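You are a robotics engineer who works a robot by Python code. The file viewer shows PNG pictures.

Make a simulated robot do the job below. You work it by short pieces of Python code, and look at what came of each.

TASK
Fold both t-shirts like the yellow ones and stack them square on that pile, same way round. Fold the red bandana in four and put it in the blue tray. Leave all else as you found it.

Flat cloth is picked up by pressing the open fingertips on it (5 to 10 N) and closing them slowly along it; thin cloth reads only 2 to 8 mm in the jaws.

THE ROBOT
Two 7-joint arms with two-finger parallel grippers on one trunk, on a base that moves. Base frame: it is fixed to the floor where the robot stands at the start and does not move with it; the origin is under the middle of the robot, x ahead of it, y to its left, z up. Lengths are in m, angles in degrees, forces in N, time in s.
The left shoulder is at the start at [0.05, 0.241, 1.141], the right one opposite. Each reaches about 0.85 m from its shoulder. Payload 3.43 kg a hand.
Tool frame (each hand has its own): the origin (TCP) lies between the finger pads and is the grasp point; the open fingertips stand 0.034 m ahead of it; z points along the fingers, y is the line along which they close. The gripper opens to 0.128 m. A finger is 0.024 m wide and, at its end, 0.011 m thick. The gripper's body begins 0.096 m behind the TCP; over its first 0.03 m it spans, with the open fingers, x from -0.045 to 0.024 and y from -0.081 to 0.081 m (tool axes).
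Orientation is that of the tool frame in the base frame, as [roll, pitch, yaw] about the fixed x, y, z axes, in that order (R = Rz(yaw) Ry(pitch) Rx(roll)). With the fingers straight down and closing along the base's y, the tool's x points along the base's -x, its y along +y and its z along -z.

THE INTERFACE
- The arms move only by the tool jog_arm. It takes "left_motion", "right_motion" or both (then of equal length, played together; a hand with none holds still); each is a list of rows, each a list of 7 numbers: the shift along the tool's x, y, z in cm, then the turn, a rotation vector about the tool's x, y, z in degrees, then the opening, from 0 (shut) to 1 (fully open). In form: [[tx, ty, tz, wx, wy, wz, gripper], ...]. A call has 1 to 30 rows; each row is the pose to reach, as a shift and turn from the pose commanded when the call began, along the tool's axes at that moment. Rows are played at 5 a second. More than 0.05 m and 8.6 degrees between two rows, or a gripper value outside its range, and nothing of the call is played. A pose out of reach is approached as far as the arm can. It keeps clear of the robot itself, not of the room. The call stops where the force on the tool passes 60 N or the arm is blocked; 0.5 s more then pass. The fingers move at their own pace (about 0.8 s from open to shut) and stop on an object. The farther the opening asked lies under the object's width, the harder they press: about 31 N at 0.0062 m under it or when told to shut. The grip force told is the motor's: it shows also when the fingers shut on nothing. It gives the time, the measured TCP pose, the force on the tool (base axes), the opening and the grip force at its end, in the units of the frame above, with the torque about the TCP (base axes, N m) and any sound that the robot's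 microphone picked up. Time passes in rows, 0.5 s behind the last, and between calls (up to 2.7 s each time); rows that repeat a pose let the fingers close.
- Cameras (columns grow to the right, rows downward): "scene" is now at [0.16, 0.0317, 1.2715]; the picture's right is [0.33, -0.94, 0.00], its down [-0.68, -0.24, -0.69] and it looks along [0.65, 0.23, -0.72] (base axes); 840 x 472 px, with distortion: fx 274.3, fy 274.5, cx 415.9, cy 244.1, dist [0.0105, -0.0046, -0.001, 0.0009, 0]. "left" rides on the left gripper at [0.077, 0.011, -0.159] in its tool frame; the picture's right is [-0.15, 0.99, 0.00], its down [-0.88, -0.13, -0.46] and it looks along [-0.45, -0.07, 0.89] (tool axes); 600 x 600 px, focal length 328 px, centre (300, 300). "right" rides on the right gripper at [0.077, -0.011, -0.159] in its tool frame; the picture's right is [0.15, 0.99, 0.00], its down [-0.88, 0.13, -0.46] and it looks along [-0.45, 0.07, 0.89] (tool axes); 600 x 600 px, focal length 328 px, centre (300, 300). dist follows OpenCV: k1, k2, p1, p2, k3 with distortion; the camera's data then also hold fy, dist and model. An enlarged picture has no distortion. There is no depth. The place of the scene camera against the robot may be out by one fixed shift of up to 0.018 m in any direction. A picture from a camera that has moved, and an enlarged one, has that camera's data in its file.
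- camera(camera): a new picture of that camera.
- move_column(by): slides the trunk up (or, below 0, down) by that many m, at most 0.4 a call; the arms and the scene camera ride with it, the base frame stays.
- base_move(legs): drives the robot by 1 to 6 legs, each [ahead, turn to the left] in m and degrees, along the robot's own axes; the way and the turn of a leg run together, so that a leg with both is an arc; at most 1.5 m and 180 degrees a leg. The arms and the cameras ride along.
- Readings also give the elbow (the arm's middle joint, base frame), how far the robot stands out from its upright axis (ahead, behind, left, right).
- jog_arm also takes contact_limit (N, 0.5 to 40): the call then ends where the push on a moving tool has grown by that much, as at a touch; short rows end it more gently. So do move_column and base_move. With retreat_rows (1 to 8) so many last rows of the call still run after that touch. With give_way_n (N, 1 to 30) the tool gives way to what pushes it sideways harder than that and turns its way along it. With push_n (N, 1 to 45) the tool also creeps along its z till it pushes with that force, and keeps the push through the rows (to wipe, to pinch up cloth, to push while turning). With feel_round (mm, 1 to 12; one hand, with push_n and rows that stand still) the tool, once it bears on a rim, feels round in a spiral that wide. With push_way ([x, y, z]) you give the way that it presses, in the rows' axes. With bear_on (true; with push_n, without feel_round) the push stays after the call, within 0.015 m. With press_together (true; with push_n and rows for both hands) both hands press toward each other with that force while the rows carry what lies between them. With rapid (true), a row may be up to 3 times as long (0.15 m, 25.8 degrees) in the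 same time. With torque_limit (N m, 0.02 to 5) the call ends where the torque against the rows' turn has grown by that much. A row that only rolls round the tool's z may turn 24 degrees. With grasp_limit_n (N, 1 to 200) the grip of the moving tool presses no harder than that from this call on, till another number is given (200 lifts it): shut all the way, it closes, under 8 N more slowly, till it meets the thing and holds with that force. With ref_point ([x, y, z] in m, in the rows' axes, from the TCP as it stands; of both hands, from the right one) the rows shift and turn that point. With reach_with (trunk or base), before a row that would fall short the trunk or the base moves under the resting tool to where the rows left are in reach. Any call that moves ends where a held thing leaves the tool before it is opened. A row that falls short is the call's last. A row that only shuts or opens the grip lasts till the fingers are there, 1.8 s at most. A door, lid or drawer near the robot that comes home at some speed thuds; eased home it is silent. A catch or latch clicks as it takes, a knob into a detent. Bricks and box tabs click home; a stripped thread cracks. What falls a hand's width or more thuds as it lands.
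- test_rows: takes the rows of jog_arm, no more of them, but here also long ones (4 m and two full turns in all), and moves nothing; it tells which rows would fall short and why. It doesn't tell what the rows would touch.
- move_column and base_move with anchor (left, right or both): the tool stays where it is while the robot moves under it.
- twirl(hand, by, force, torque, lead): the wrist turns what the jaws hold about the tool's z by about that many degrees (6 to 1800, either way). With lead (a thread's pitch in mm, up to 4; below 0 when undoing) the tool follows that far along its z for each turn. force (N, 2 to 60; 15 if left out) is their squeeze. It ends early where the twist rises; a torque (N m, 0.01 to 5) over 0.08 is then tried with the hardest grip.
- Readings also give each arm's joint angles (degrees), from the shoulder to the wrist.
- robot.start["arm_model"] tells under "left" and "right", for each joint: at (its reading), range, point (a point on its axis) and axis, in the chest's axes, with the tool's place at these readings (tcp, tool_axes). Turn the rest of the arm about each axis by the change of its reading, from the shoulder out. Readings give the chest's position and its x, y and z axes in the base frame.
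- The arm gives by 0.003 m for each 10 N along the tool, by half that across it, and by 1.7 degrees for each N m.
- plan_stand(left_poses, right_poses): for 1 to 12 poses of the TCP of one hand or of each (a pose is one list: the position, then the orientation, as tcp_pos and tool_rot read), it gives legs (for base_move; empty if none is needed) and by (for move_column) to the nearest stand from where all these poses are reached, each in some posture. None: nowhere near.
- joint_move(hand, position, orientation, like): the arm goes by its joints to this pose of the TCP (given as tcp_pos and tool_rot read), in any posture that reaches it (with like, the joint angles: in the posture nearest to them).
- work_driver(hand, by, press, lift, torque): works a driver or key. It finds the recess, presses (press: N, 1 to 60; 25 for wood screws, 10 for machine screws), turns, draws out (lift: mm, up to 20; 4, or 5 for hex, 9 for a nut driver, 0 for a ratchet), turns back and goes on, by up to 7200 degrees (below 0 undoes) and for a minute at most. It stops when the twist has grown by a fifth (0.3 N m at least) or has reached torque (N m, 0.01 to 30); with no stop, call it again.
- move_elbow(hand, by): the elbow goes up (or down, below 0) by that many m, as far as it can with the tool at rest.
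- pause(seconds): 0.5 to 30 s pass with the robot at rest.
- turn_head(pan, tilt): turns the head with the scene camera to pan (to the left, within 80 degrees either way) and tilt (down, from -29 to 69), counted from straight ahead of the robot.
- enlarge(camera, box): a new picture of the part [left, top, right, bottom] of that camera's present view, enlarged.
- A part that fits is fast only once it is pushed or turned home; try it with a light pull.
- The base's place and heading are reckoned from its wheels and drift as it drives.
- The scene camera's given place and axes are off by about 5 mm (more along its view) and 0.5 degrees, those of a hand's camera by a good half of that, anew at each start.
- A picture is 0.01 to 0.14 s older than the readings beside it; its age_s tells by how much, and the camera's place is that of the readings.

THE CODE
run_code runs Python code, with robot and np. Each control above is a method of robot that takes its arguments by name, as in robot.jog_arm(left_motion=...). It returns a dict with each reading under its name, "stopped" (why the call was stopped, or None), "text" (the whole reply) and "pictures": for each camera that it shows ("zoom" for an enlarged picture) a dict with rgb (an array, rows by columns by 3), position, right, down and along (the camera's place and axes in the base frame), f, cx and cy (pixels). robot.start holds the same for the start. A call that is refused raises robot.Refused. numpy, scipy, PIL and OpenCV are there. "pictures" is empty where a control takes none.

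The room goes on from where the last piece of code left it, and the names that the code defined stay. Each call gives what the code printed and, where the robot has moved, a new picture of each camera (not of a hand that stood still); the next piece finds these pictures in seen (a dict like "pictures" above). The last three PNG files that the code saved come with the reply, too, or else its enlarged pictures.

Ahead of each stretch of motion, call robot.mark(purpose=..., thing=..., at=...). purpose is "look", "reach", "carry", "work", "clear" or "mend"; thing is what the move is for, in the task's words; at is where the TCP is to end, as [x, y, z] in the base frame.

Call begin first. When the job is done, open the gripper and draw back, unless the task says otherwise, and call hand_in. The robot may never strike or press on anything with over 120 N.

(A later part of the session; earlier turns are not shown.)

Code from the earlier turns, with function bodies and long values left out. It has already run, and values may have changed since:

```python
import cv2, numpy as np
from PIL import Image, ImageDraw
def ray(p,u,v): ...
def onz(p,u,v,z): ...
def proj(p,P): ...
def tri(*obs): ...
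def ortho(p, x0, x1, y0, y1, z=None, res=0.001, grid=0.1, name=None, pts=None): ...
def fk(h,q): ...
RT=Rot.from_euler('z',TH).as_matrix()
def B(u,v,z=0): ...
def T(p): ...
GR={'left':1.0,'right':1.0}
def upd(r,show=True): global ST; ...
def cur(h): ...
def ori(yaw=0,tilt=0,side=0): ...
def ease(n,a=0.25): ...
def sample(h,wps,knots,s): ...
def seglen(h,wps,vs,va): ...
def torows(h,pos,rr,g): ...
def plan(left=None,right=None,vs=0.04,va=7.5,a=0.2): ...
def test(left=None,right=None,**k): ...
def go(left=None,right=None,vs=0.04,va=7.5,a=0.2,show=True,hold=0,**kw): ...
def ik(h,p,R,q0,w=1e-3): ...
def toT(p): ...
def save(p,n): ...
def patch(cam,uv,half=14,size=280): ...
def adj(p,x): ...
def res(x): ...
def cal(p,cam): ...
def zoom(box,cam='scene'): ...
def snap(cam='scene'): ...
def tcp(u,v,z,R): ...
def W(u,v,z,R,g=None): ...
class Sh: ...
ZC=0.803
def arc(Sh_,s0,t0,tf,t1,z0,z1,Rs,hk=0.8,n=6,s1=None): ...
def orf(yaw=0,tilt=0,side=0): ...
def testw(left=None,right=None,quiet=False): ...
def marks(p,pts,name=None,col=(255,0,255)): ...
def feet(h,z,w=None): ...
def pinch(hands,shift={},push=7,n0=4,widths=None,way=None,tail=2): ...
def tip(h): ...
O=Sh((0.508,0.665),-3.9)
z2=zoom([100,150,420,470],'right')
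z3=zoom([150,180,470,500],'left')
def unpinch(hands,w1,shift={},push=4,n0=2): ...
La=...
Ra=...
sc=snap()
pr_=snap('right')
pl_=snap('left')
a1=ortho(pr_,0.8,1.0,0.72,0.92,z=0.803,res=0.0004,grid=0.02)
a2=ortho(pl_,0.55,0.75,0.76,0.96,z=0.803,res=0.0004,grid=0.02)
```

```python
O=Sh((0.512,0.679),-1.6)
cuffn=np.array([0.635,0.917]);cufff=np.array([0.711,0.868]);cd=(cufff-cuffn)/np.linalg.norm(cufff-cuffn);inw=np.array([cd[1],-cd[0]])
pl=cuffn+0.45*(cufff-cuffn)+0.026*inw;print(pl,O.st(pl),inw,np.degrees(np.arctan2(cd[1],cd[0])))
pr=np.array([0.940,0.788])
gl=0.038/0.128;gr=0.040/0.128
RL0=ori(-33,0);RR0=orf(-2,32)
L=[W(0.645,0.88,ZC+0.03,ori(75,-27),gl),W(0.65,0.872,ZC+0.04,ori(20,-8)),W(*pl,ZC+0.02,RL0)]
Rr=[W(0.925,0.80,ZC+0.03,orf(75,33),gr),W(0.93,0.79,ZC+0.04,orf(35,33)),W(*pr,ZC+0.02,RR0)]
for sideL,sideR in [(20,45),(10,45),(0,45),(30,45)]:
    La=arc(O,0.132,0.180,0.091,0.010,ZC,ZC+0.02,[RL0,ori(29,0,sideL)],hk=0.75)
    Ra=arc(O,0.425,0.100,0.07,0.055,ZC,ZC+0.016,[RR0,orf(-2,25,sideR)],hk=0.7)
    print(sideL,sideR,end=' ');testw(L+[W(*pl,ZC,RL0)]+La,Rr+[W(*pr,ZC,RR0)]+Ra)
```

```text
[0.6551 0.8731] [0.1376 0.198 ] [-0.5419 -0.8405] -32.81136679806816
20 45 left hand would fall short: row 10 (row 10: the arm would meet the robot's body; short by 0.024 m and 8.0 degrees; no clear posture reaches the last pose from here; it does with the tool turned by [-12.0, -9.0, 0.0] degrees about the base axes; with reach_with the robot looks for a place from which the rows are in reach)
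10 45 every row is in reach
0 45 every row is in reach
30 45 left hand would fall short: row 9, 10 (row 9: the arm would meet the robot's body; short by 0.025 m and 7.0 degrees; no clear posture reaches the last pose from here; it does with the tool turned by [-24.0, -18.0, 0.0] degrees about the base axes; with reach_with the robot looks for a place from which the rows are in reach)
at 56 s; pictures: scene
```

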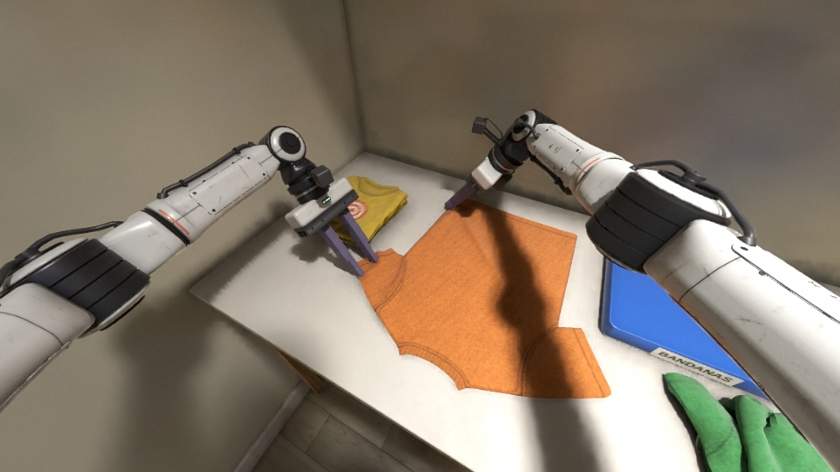

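```python
robot.mark(purpose='mend', thing='orange t-shirt', at=list(map(float,RT@L[-1][0])))
go(L,Rr)
def handview(hs=('left','right'),z=None,name='m.png',box=[160,140,440,420]):
    z=ZC if z is None else z
    zs=[zoom(box,h) for h in hs]
    Image.fromarray(np.hstack([marks(q,feet(h,z)) for q,h in zip(zs,hs)])).save(name);return zs
zl,zr=handview()
sc=snap()
ortho(sc,0.42,1.05,0.3,1.0,z=0.803,res=0.0007,grid=0.05,name='o2.png');
```

```text
t 60.7 stopped: None
  left T [0.6562 0.8728 0.8568] rot [179.9, 0.3, 154.7] F [0.9, 1.2, 0.7] w 0.0372 gf 0.1 elbT [0.3842 1.0019 1.073 ] q [76.2, 17.9, -77.6, 77.1, 75.3, -94.5, -3.7]
  right T [0.9236 0.7877 0.8554] rot [179.8, -32.1, 5.7] F [1.4, 2.9, -1.8] w 0.041 gf 0.0 elbT [0.6482 0.534  1.095 ] q [81.5, -0.4, -90.6, 34.8, -125.2, 71.1, 72.6]
  >> ["left joints allow a turn about the tool's z of: [170.0, -180.0]", "right joints allow a turn about the tool's z of: [100.0, -240.0]"]
at 61 s; pictures: scene, right, left, m.png, o2.png
```

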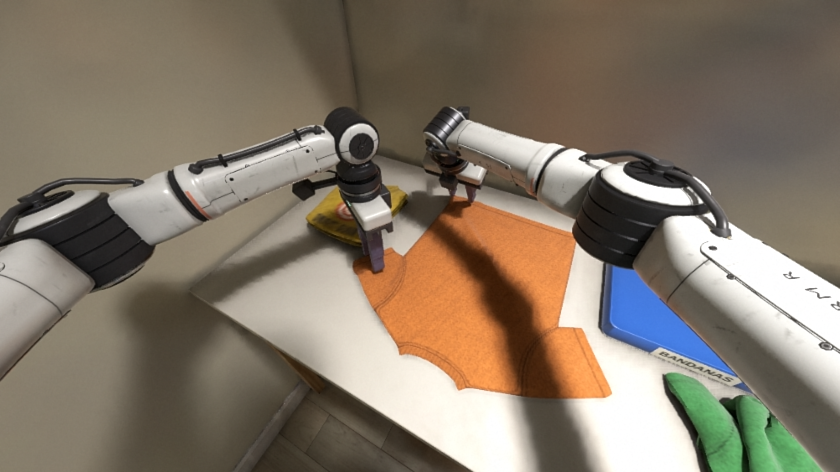

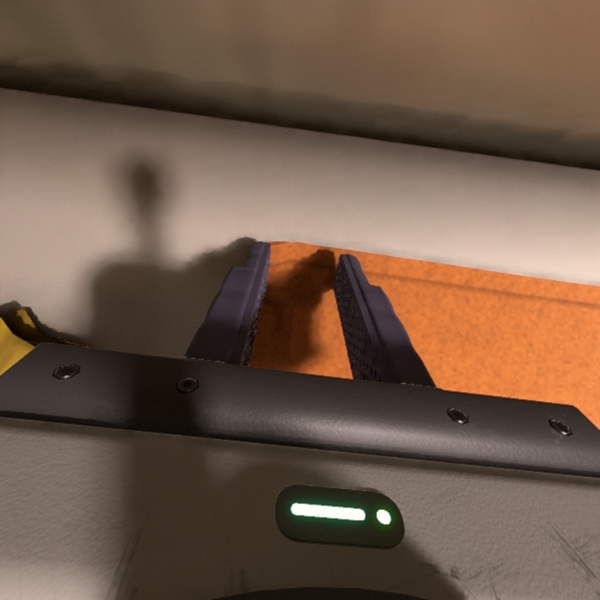

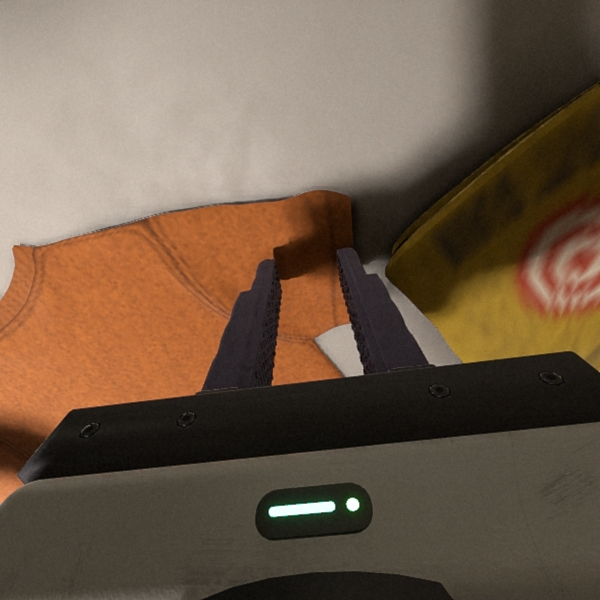

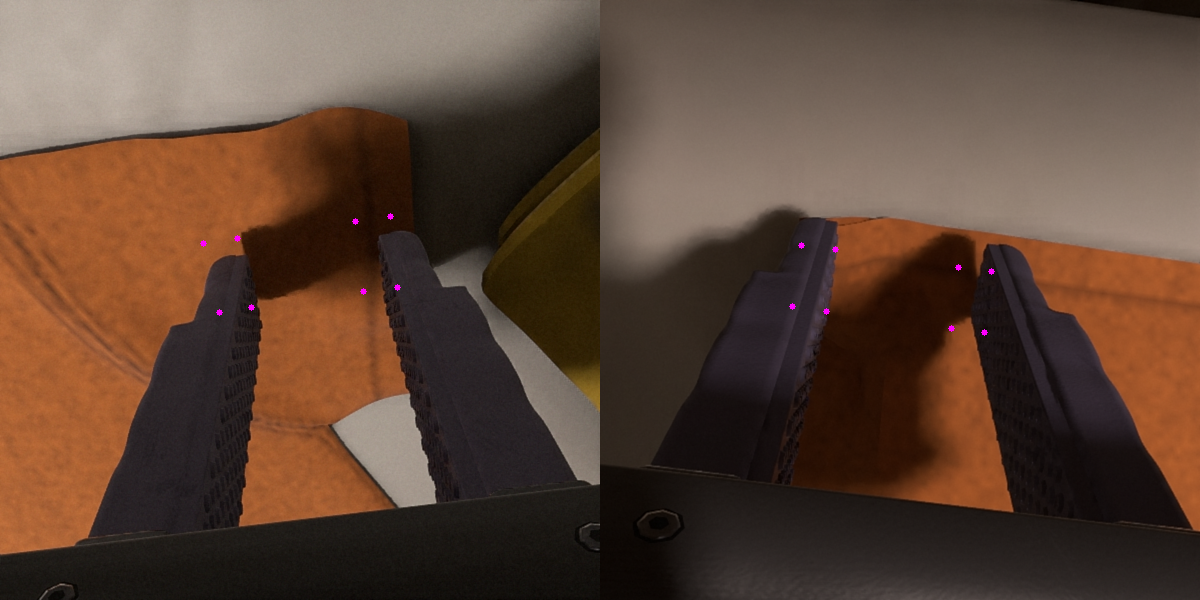

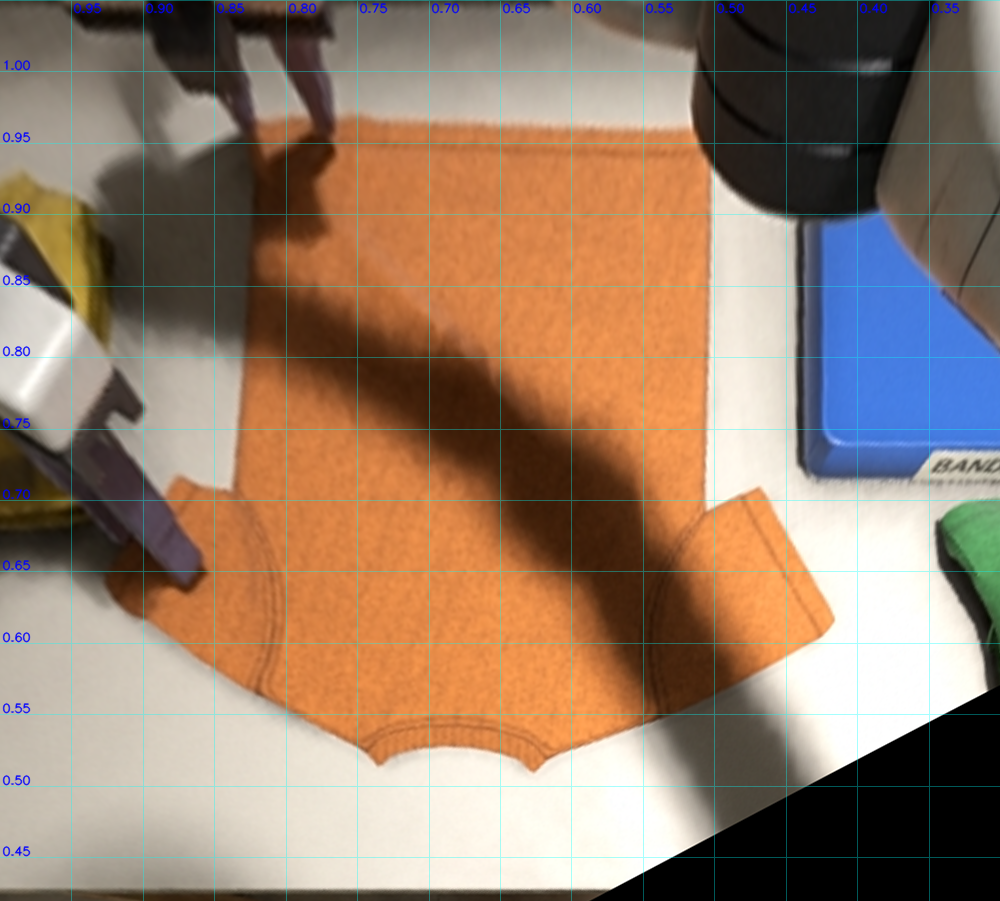

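```python
pl=pl-0.007*inw;pr=np.array([0.942,0.794])
go([W(*pl,ZC+0.003,RL0)],[W(*pr,ZC+0.003,RR0)],vs=0.015)
pinch(['left','right'],{'left':inw,'right':-O.et},push=7,tail=3)
zl,zr=handview()
sc=snap()
ortho(sc,0.42,1.05,0.3,1.0,z=0.803,res=0.0007,grid=0.05,name='o2.png');
print(tip('left'),O.st(tip('left')),tip('right'),O.st(tip('right')))
```

```text
t 61.8 stopped: None
  left T [0.6586 0.8795 0.8396] rot [-179.9, -0.4, 154.2] F [0.1, 1.7, 0.6] w 0.037 gf 0.1 elbT [0.3848 0.9988 1.066 ] q [75.0, 17.3, -78.4, 74.4, 74.4, -93.2, -6.0]
  right T [0.9239 0.7951 0.8411] rot [179.8, -32.0, 5.2] F [1.5, 0.0, 0.0] w 0.0382 gf 0.0 elbT [0.6346 0.5539 1.088 ] q [80.2, -4.8, -90.6, 26.8, -125.1, 68.4, 70.5]
  >> ["left joints allow a turn about the tool's z of: [160.0, -190.0]", "right joints allow a turn about the tool's z of: [100.0, -240.0]"]
t 64.9 stopped: None
  left T [0.6523 0.8655 0.8371] rot [179.8, -0.1, 154.4] F [1.3, 3.7, 7.0] w 0.0065 gf 4.2 elbT [0.3837 0.9979 1.062 ] q [74.2, 17.3, -78.4, 77.3, 73.6, -93.2, -3.1]
  right T [0.9259 0.7801 0.8368] rot [180.0, -32.7, 5.4] F [1.4, 3.3, 7.7] w 0.0036 gf 12.6 elbT [0.6495 0.5287 1.085 ] q [79.7, 0.6, -91.5, 35.5, -126.4, 69.2, 74.0]
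  >> ['left_mean force: [1.21, 4.06, 6.91]', 'right_mean force: [1.13, 3.38, 8.68]', "left joints allow a turn about the tool's z of: [170.0, -190.0]", "right joints allow a turn about the tool's z of: [100.0, -250.0]"]
[0.6523 0.8656 0.8031] [0.1351 0.1905] [0.9442 0.7795 0.8017] [0.4293 0.1125]
at 65 s; pictures: scene, right, left, m.png, o2.png
```

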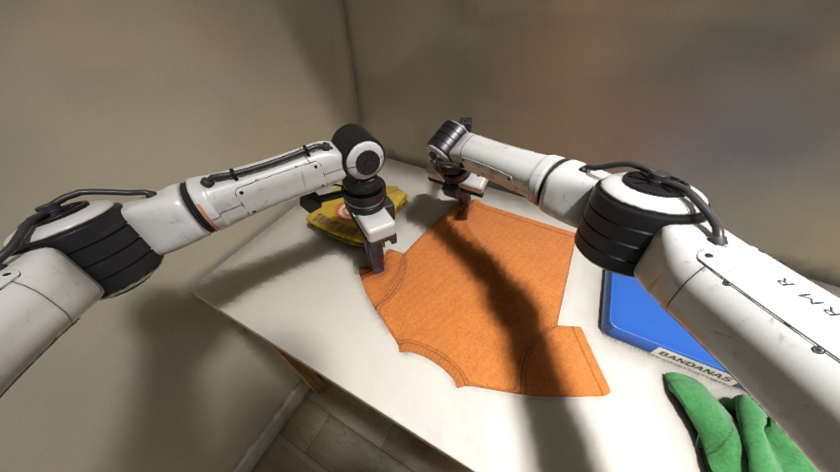

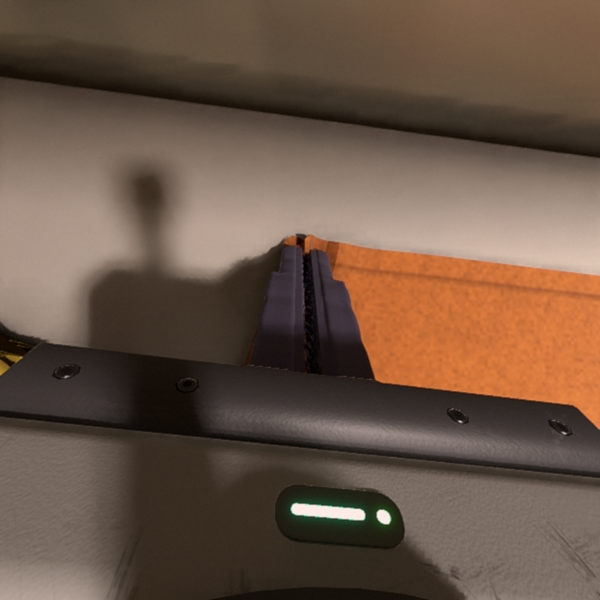

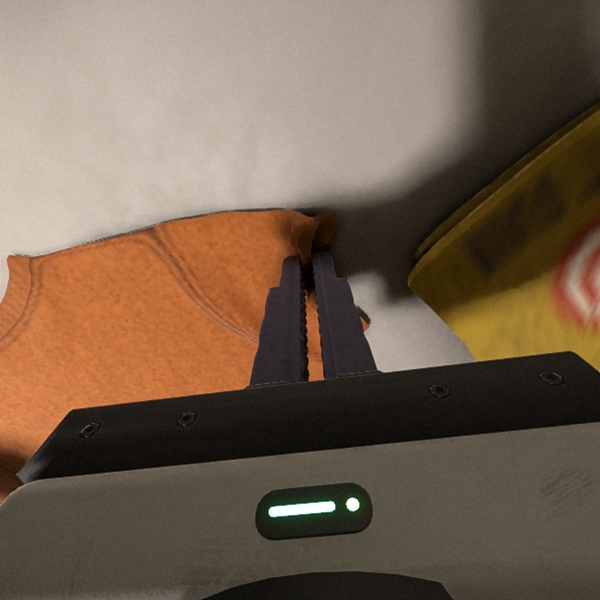

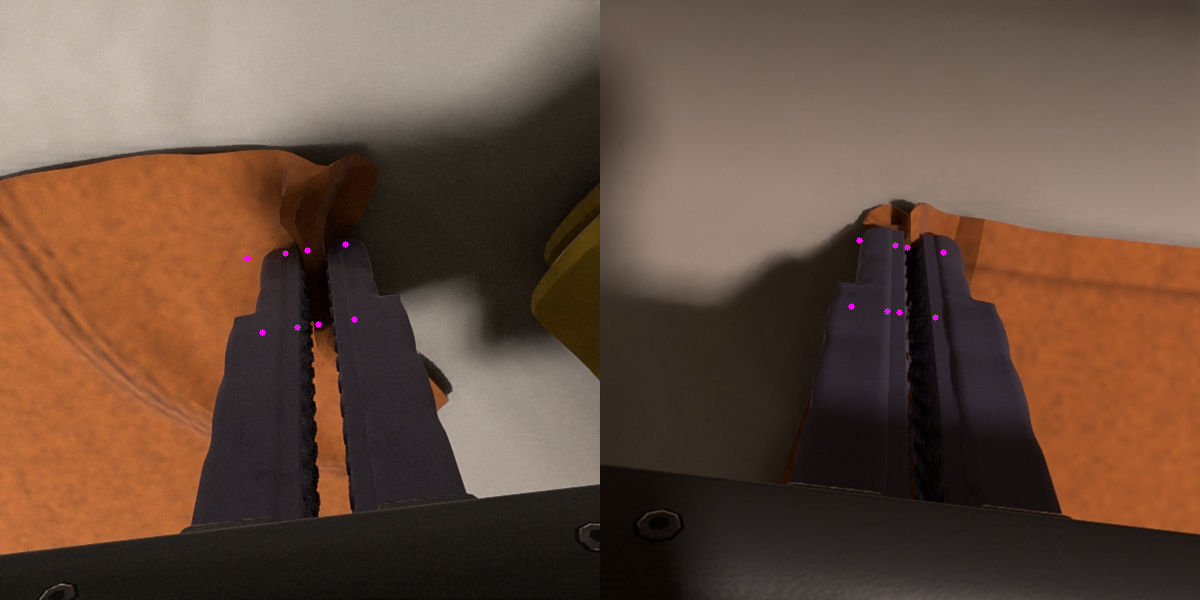

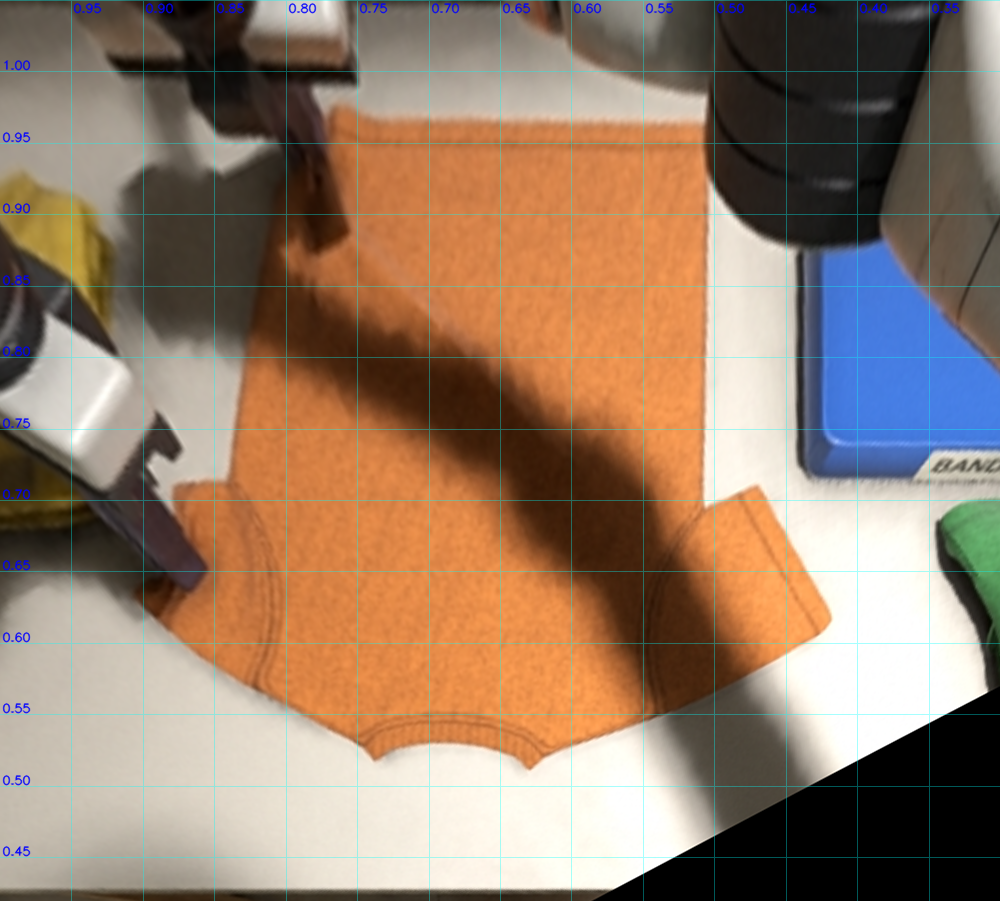

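```python
O=Sh((0.515,0.681),-1.1)
sl,tl=O.st(tip('left'));sr,tr=O.st(tip('right'));print(sl,tl,sr,tr)
La=arc(O,sl,tl,0.091,0.008,ZC,ZC+0.02,[cur('left')[1],ori(29,0,10)],hk=0.75)
Ra=arc(O,sr,tr,tr-0.028,0.064,ZC,ZC+0.02,[cur('right')[1],orf(-1,27,42)],hk=0.8)
test(La,Ra,vs=0.022,va=5.5)
robot.mark(purpose='work', thing='orange t-shirt', at=list(map(float,RT@La[-1][0])))
go(La,Ra,vs=0.022,va=5.5)
def views(z=0.806,box=(0.45,1.0,0.45,0.9),res=0.0008,name='o1.png',cams=('left','scene','right')):
    ims=[ortho(snap(c),*box,z=z,res=res,grid=0.05) for c in cams]
    Image.fromarray(np.hstack(ims)).save(name)
views()
zl,zr=handview(box=[120,100,480,460])
```

```text
0.13375004095845458 0.187228591115242 0.42727791104101703 0.10672829346739736
14 rows: every row is in reach
t 68.1 stopped: None
  left T [0.6512 0.6805 0.8517] rot [170.1, -0.2, -143.5] F [-0.5, 0.4, 0.1] w 0.0032 gf 30.7 elbT [0.4606 0.8598 1.085 ] q [79.1, -12.1, -86.6, 65.5, 76.0, -100.4, 78.0]
  right T [0.9283 0.7142 0.8446] rot [-135.2, -19.0, -12.4] F [-1.6, 2.4, -2.1] w 0.0036 gf 12.0 elbT [0.6801 0.314  1.046 ] q [66.9, 40.5, -78.6, 78.5, -123.0, 36.9, 86.4]
  >> ["left joints allow a turn about the tool's z of: [250.0, -100.0]", "right joints allow a turn about the tool's z of: [140.0, -340.0]"]
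at 68 s; pictures: scene, right, left, o1.png, m.png
```

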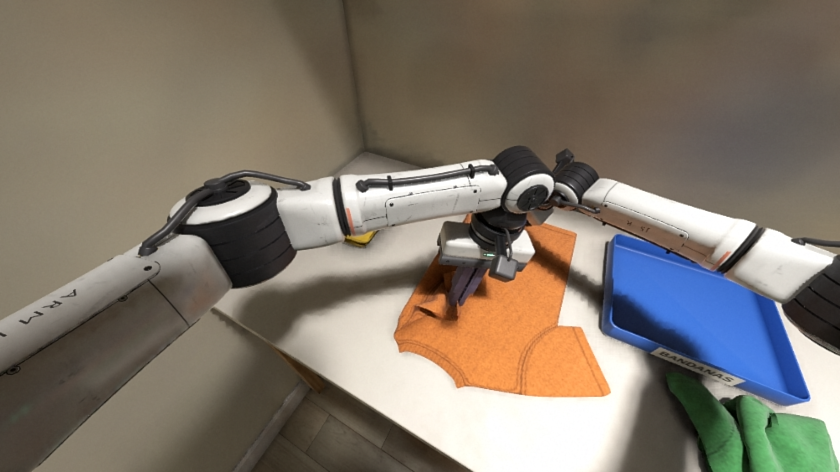

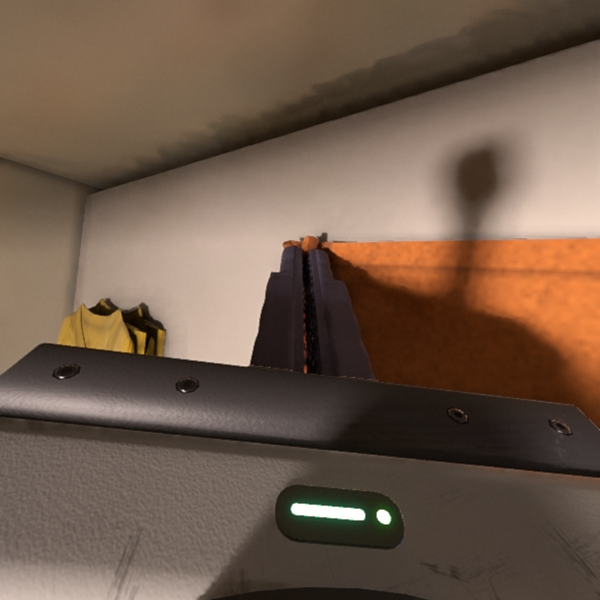

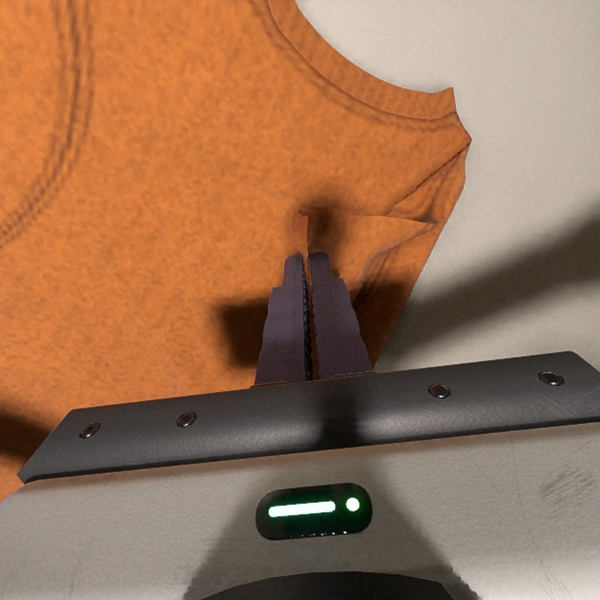

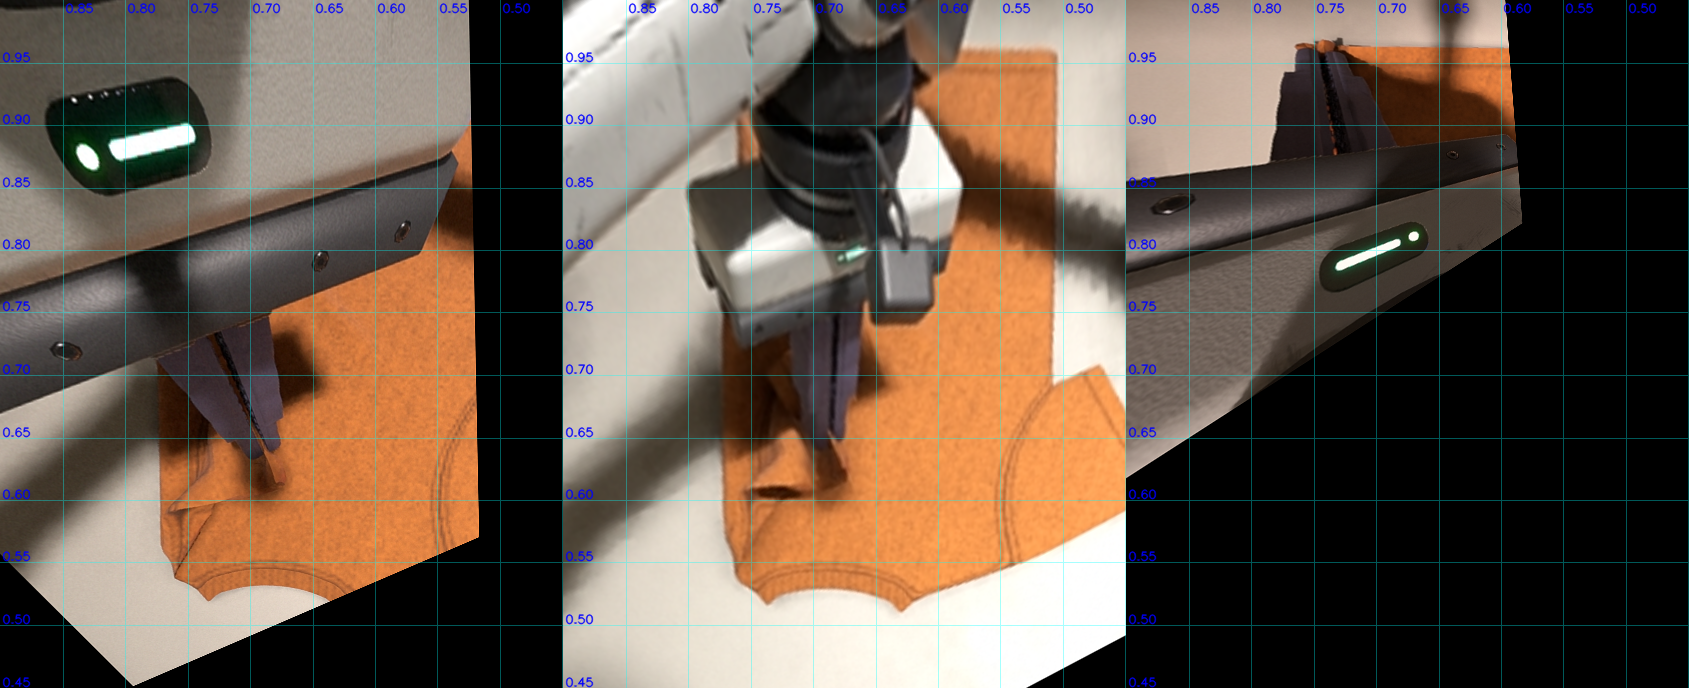

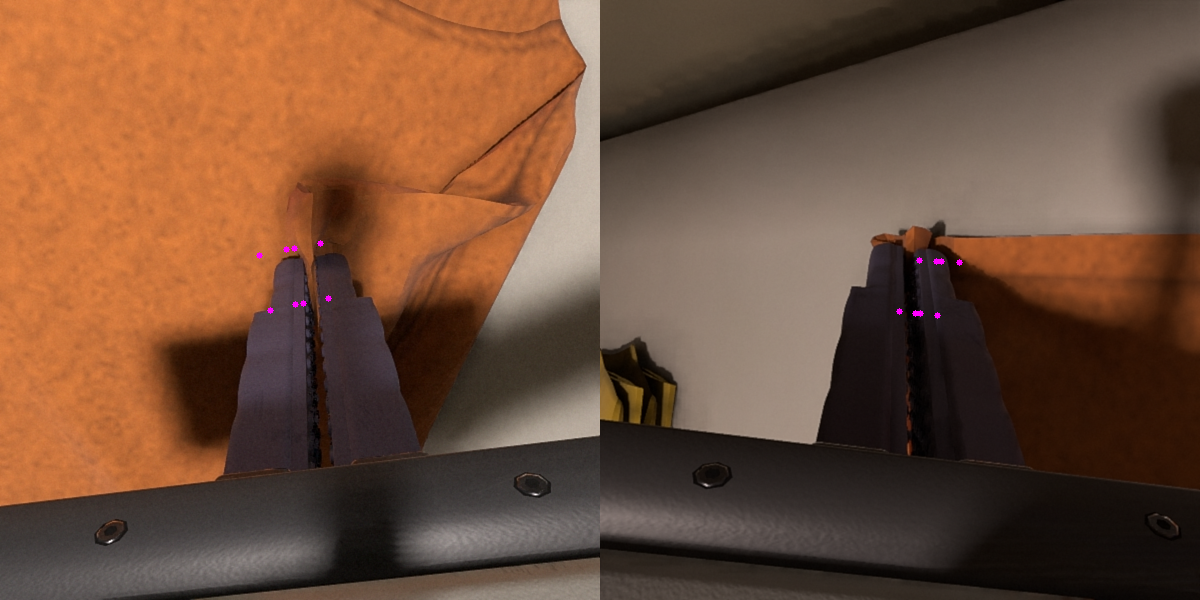

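```python
z1=zoom([380,265,520,365]);save(z1,'z1.png')
z3=zoom([250,120,490,360],'left');save(z3,'z3.png')
```

```text
at 68 s; pictures: z1.png, z3.png
```

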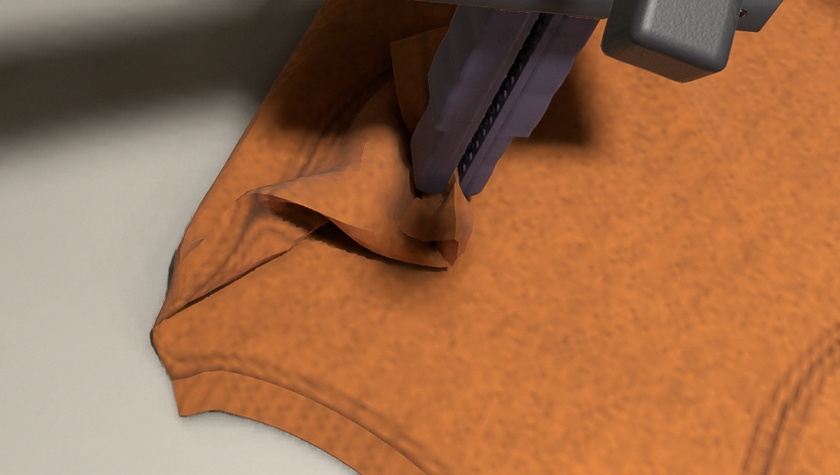

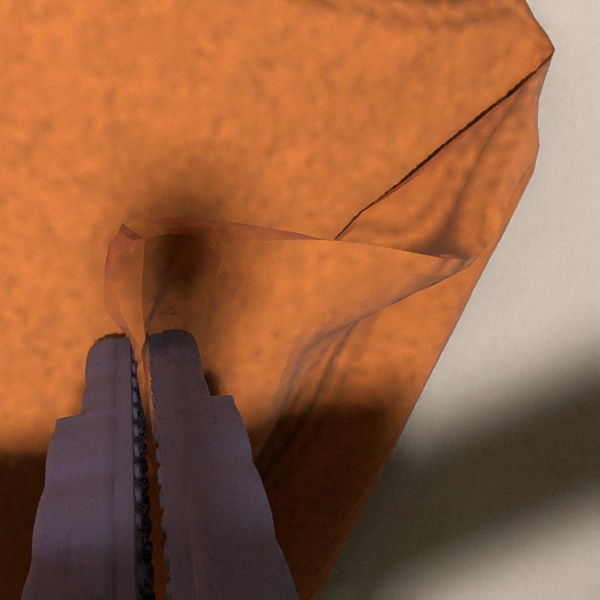

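```python
pL=tip('left');pR=tip('right');RL=cur('left')[1];RR=cur('right')[1]
d1=np.array([0.45,-0.89])
L=[W(*(pL[:2]+0.010*d1),ZC+0.013,RL,0.0)]
Rr=[W(pR[0],pR[1]-0.002,pR[2]-0.002,RR,0.0)]
robot.mark(purpose='clear', thing='orange t-shirt', at=list(map(float,RT@np.array([0.62,0.80,0.95]))))
go(L,Rr,vs=0.01,show=False)
pL=tip('left');pR=tip('right')
go([W(*(pL[:2]+0.004*d1),ZC+0.012,RL,0.16)],[W(pR[0],pR[1]-0.003,pR[2]+0.003,RR,0.14)],vs=0.01,hold=1,show=False)
L=[W(*(pL[:2]+0.045*d1),ZC+0.012,ori(29,0,0),0.2),W(*(pL[:2]+0.06*d1),ZC+0.05,ori(25,0,-5),0.3),W(0.66,0.76,ZC+0.13,ori(10,15,-10),0.3)]
Rr=[W(pR[0],pR[1]-0.035,pR[2]+0.006,orf(-1,27,36),0.2),W(pR[0]-0.01,pR[1]-0.06,ZC+0.06,orf(-1,27,25),0.3),W(0.86,0.53,ZC+0.11,orf(10,25,10),0.3)]
test(L,Rr,vs=0.03)
go(L,Rr,vs=0.03)
views()
```

```text
10 rows: every row is in reach
t 72.1 stopped: None
  left T [0.6507 0.7641 0.969 ] rot [-169.6, 14.8, -159.7] F [-0.6, 1.3, 0.2] w 0.0384 gf 0.1 elbT [0.3879 1.0064 1.112 ] q [83.8, 18.3, -72.8, 99.4, 77.9, -90.0, 61.9]
  right T [0.8462 0.5213 0.9472] rot [-168.4, -24.9, 12.6] F [-0.9, 1.2, -1.9] w 0.0384 gf 0.0 elbT [0.6406 0.1881 1.13  ] q [84.9, 67.7, -80.5, 111.3, -108.1, 74.5, 65.6]
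  >> ["left joints allow a turn about the tool's z of: [230.0, -120.0]", "right joints allow a turn about the tool's z of: [110.0, -240.0]"]
at 72 s; pictures: scene, right, left, o1.png
```

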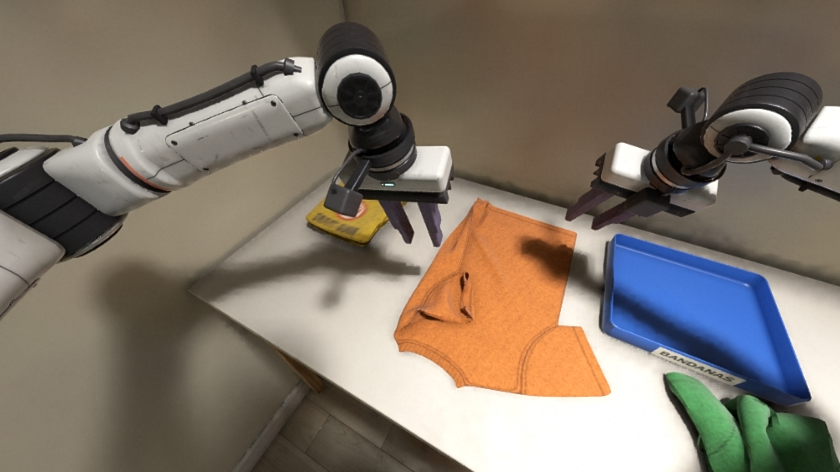

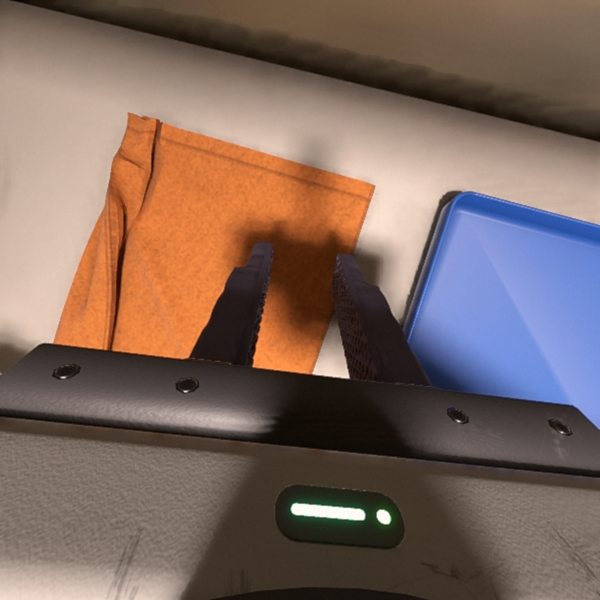

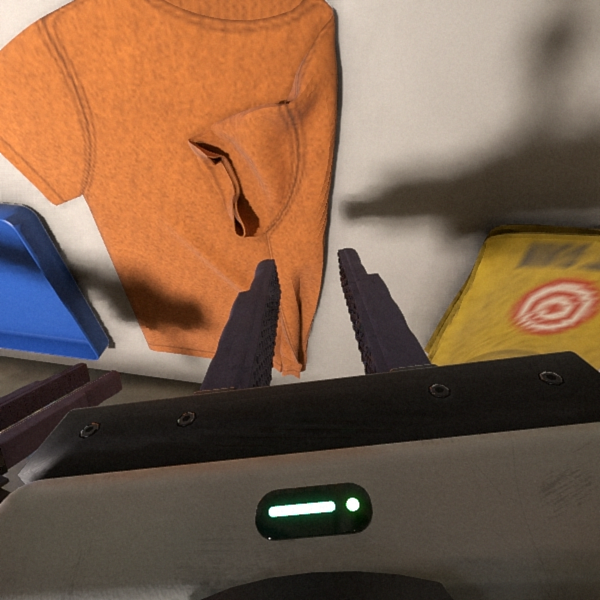

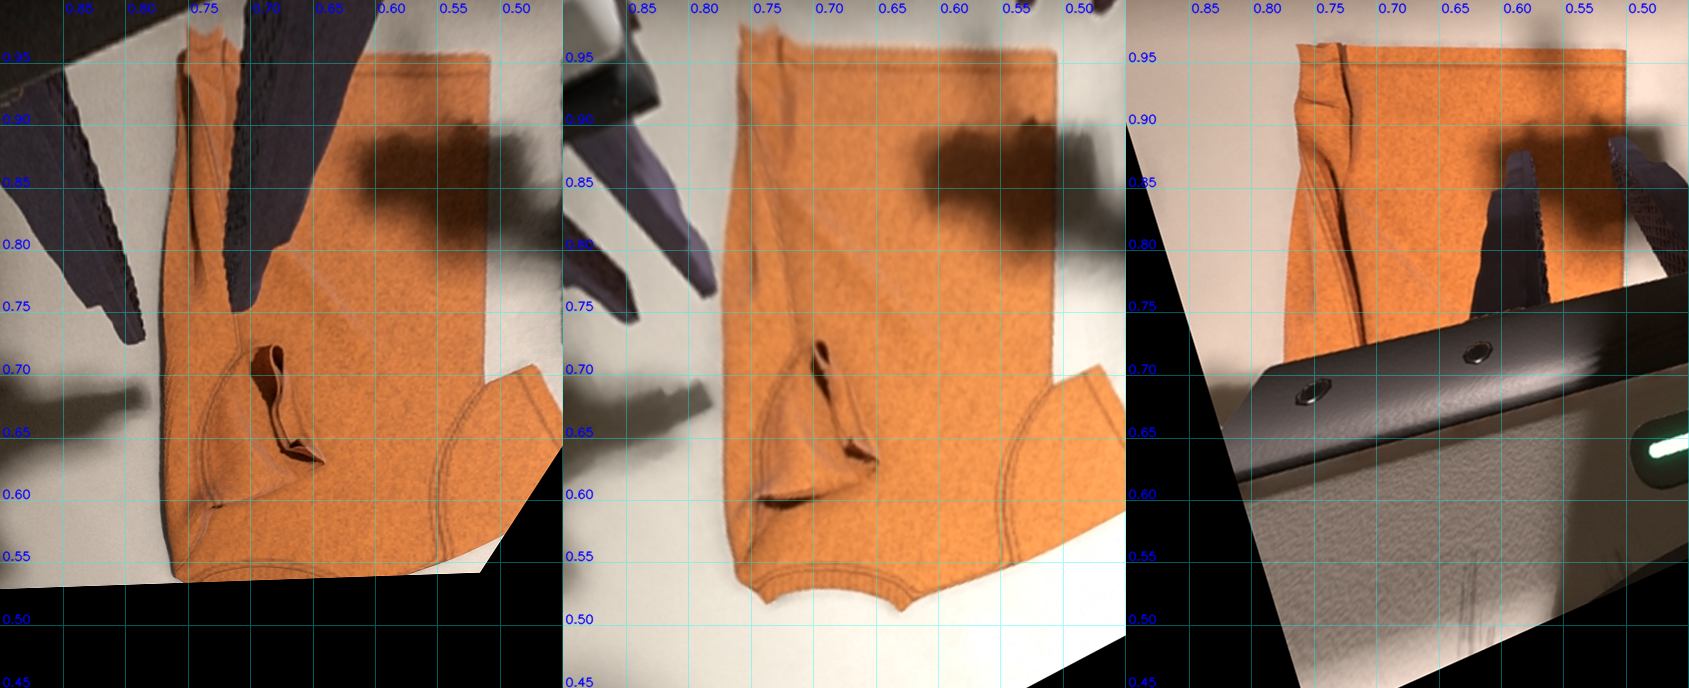

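```python
z1=zoom([390,250,530,350]);save(z1,'z1.png')
z2=zoom([430,185,540,280]);save(z2,'z2.png')
z3=zoom([150,60,350,260],'left');z4=zoom([40,90,260,310],'right')
Image.fromarray(np.hstack([z3['rgb'],z4['rgb']])).save('m.png')
```

```text
at 72 s; pictures: z1.png, z2.png, m.png
```

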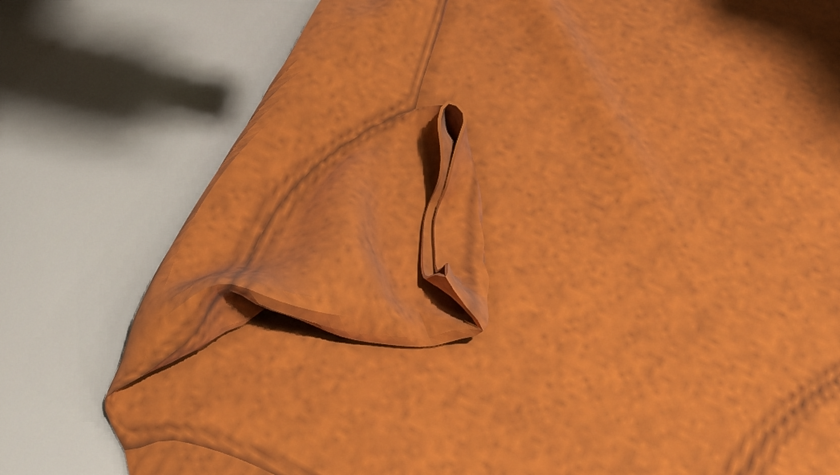

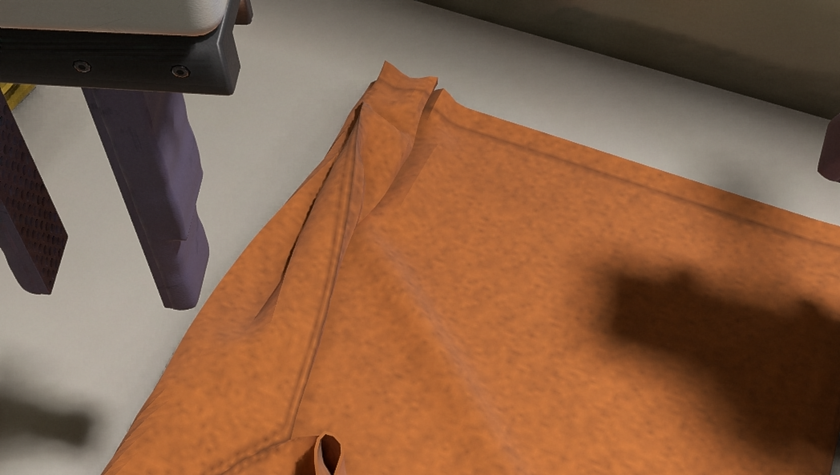

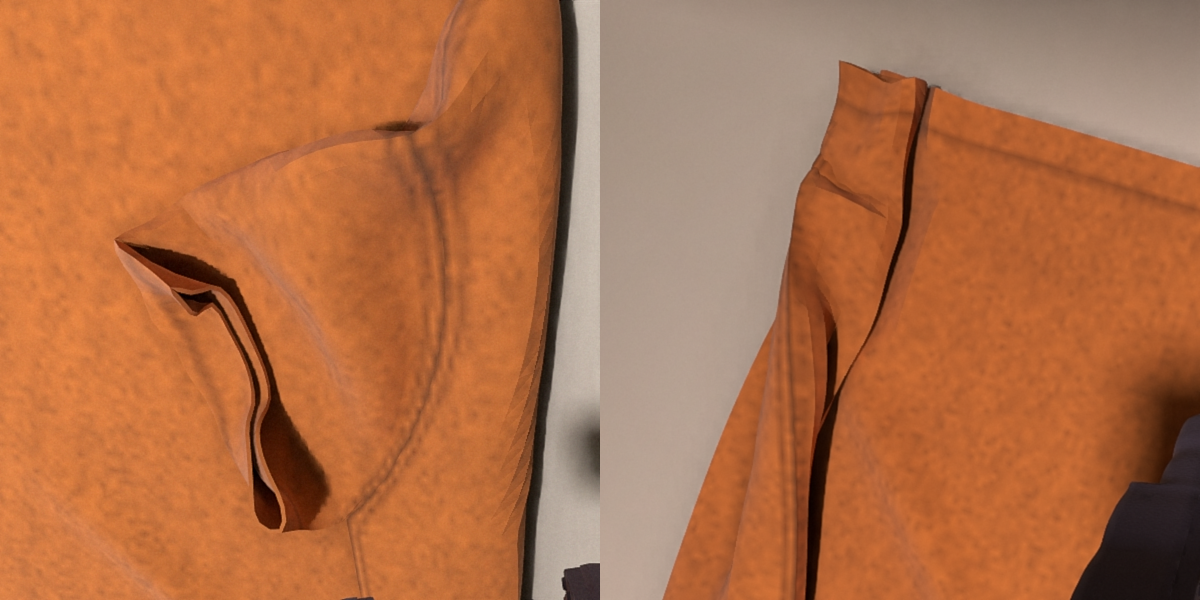

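```python
print('hem corner',tri((z2,386,62),(z4,240,61)))
print('hem top fold',tri((z2,437,78),(z4,326,80)))
print('base bump',tri((z2,441,89),(z4,333,87)))
print('wrinkle',tri((z2,370,88),(z4,212,170)))
print('cuff far',tri((z1,451,104),(z3,272,531)))
print('cuff near tip',tri((z1,483,330),(z3,116,240)))
print('cuff kink',tri((z1,445,265),(z3,195,314)))
print('pit',tri((z1,416,108),(z3,348,518)))
print('shoulder wrinkle',tri((z1,228,289),(z3,420,127)))
z5=zoom([230,280,350,400],'left');save(z5,'z5.png')
```

```text
hem corner (array([0.96  , 0.7527, 0.8201]), [0.0008080992259787259, 0.0008080992259786708])
hem top fold (array([0.9645, 0.7244, 0.8148]), [0.002521494554537924, 0.0025214945545377516])
base bump (array([0.9631, 0.7218, 0.8112]), [0.0009499452147812218, 0.0009499452147811155])
wrinkle (array([0.9192, 0.7473, 0.83  ]), [0.00409629484250449, 0.004096294842504387])
cuff far (array([0.7022, 0.6907, 0.8397]), [0.0004399263658824855, 0.00043992636588252956])
cuff near tip (array([0.6263, 0.6456, 0.815 ]), [0.00032202045183887714, 0.00032202045183899776])
cuff kink (array([0.6434, 0.6679, 0.8194]), [0.0006451157796461551, 0.0006451157796460471])
pit (array([0.7151, 0.708 , 0.8094]), [0.00046056281645655636, 0.0004605628164566017])
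shoulder wrinkle (array([0.5892, 0.7355, 0.8297]), [0.0003144568475247803, 0.00031445684752492336])
at 72 s; pictures: z5.png
```

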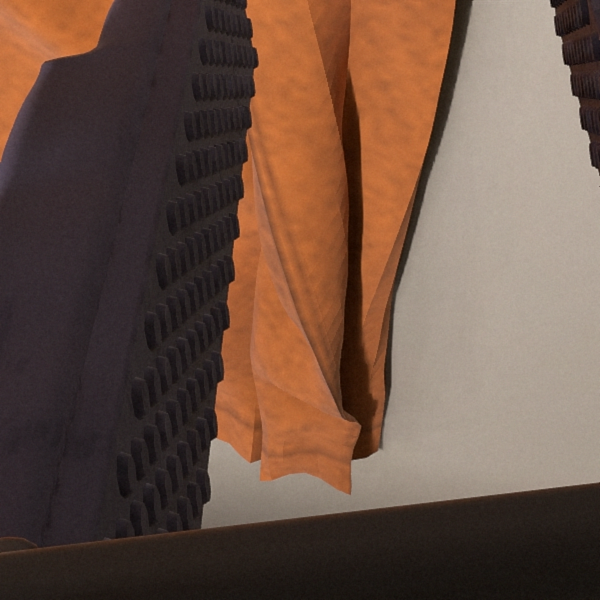

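```python
Rb=ori(-55,0);db=np.array([np.cos(np.radians(-62)),np.sin(np.radians(-62))]);c0=np.array([0.676,0.683])
Rh=orf(0,32,8)
L=[W(*(c0-0.045*db),0.87,ori(-45,0),0.15),W(*(c0-0.033*db),0.82,Rb,0.15),W(*(c0-0.01*db),0.8125,Rb),W(*(c0+0.025*db),0.810,Rb),W(*(c0+0.06*db),0.809,Rb),W(*(c0+0.07*db),0.85,Rb),W(0.67,0.76,0.93,ori(-20,15))]
Rr=[W(0.935,0.765,0.875,Rh,0.0),W(0.943,0.782,0.823,Rh,0.0),W(0.944,0.765,0.815,Rh),W(0.944,0.725,0.8135,orf(0,30,12)),W(0.944,0.675,0.810,orf(0,28,16)),W(0.94,0.66,0.85,orf(0,28,16)),W(0.86,0.53,0.91,orf(0,25,10),0.3)]
test(L,Rr,vs=0.03)
robot.mark(purpose='work', thing='orange t-shirt', at=list(map(float,RT@L[4][0])))
go(L[:2],Rr[:2],vs=0.035,show=False)
go(L[2:],Rr[2:],vs=0.022)
views()
z1=zoom([380,180,600,370]);save(z1,'z1.png')
```

```text
24 rows: left hand would fall short: row 15, 16, 17 (row 15: the arm would meet the robot's body; short by 0.007 m and 0.0 degrees; another posture of the arm reaches the last pose; with reach_with the robot looks for a place from which the rows are in reach)
t 76.6 stopped: None
  left T [0.6982 0.6403 0.8431] rot [-179.8, -0.1, 132.3] F [1.3, 2.8, 0.2] w 0.0182 gf 0.1 elbT [0.4658 0.8299 1.088 ] q [79.2, -17.7, -86.8, 53.5, 78.0, -89.2, -12.3]
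  right T [0.9276 0.6653 0.8447] rot [-161.9, -26.8, -0.9] F [0.5, 0.6, -1.5] w 0.0 gf 24.4 elbT [0.6921 0.3367 1.082 ] q [76.4, 37.5, -86.0, 78.2, -123.3, 60.6, 80.4]
  >> ["left hand out of reach, approached as far as the arm can: row 7 (row 7: the arm would meet the robot's body; short by 0.013 m and 0.0 degrees)", "left joints allow a turn about the tool's z of: [110.0, -10.0]", "right joints allow a turn about the tool's z of: [120.0, -260.0]"]
at 77 s; pictures: scene, right, left, o1.png, z1.png
```

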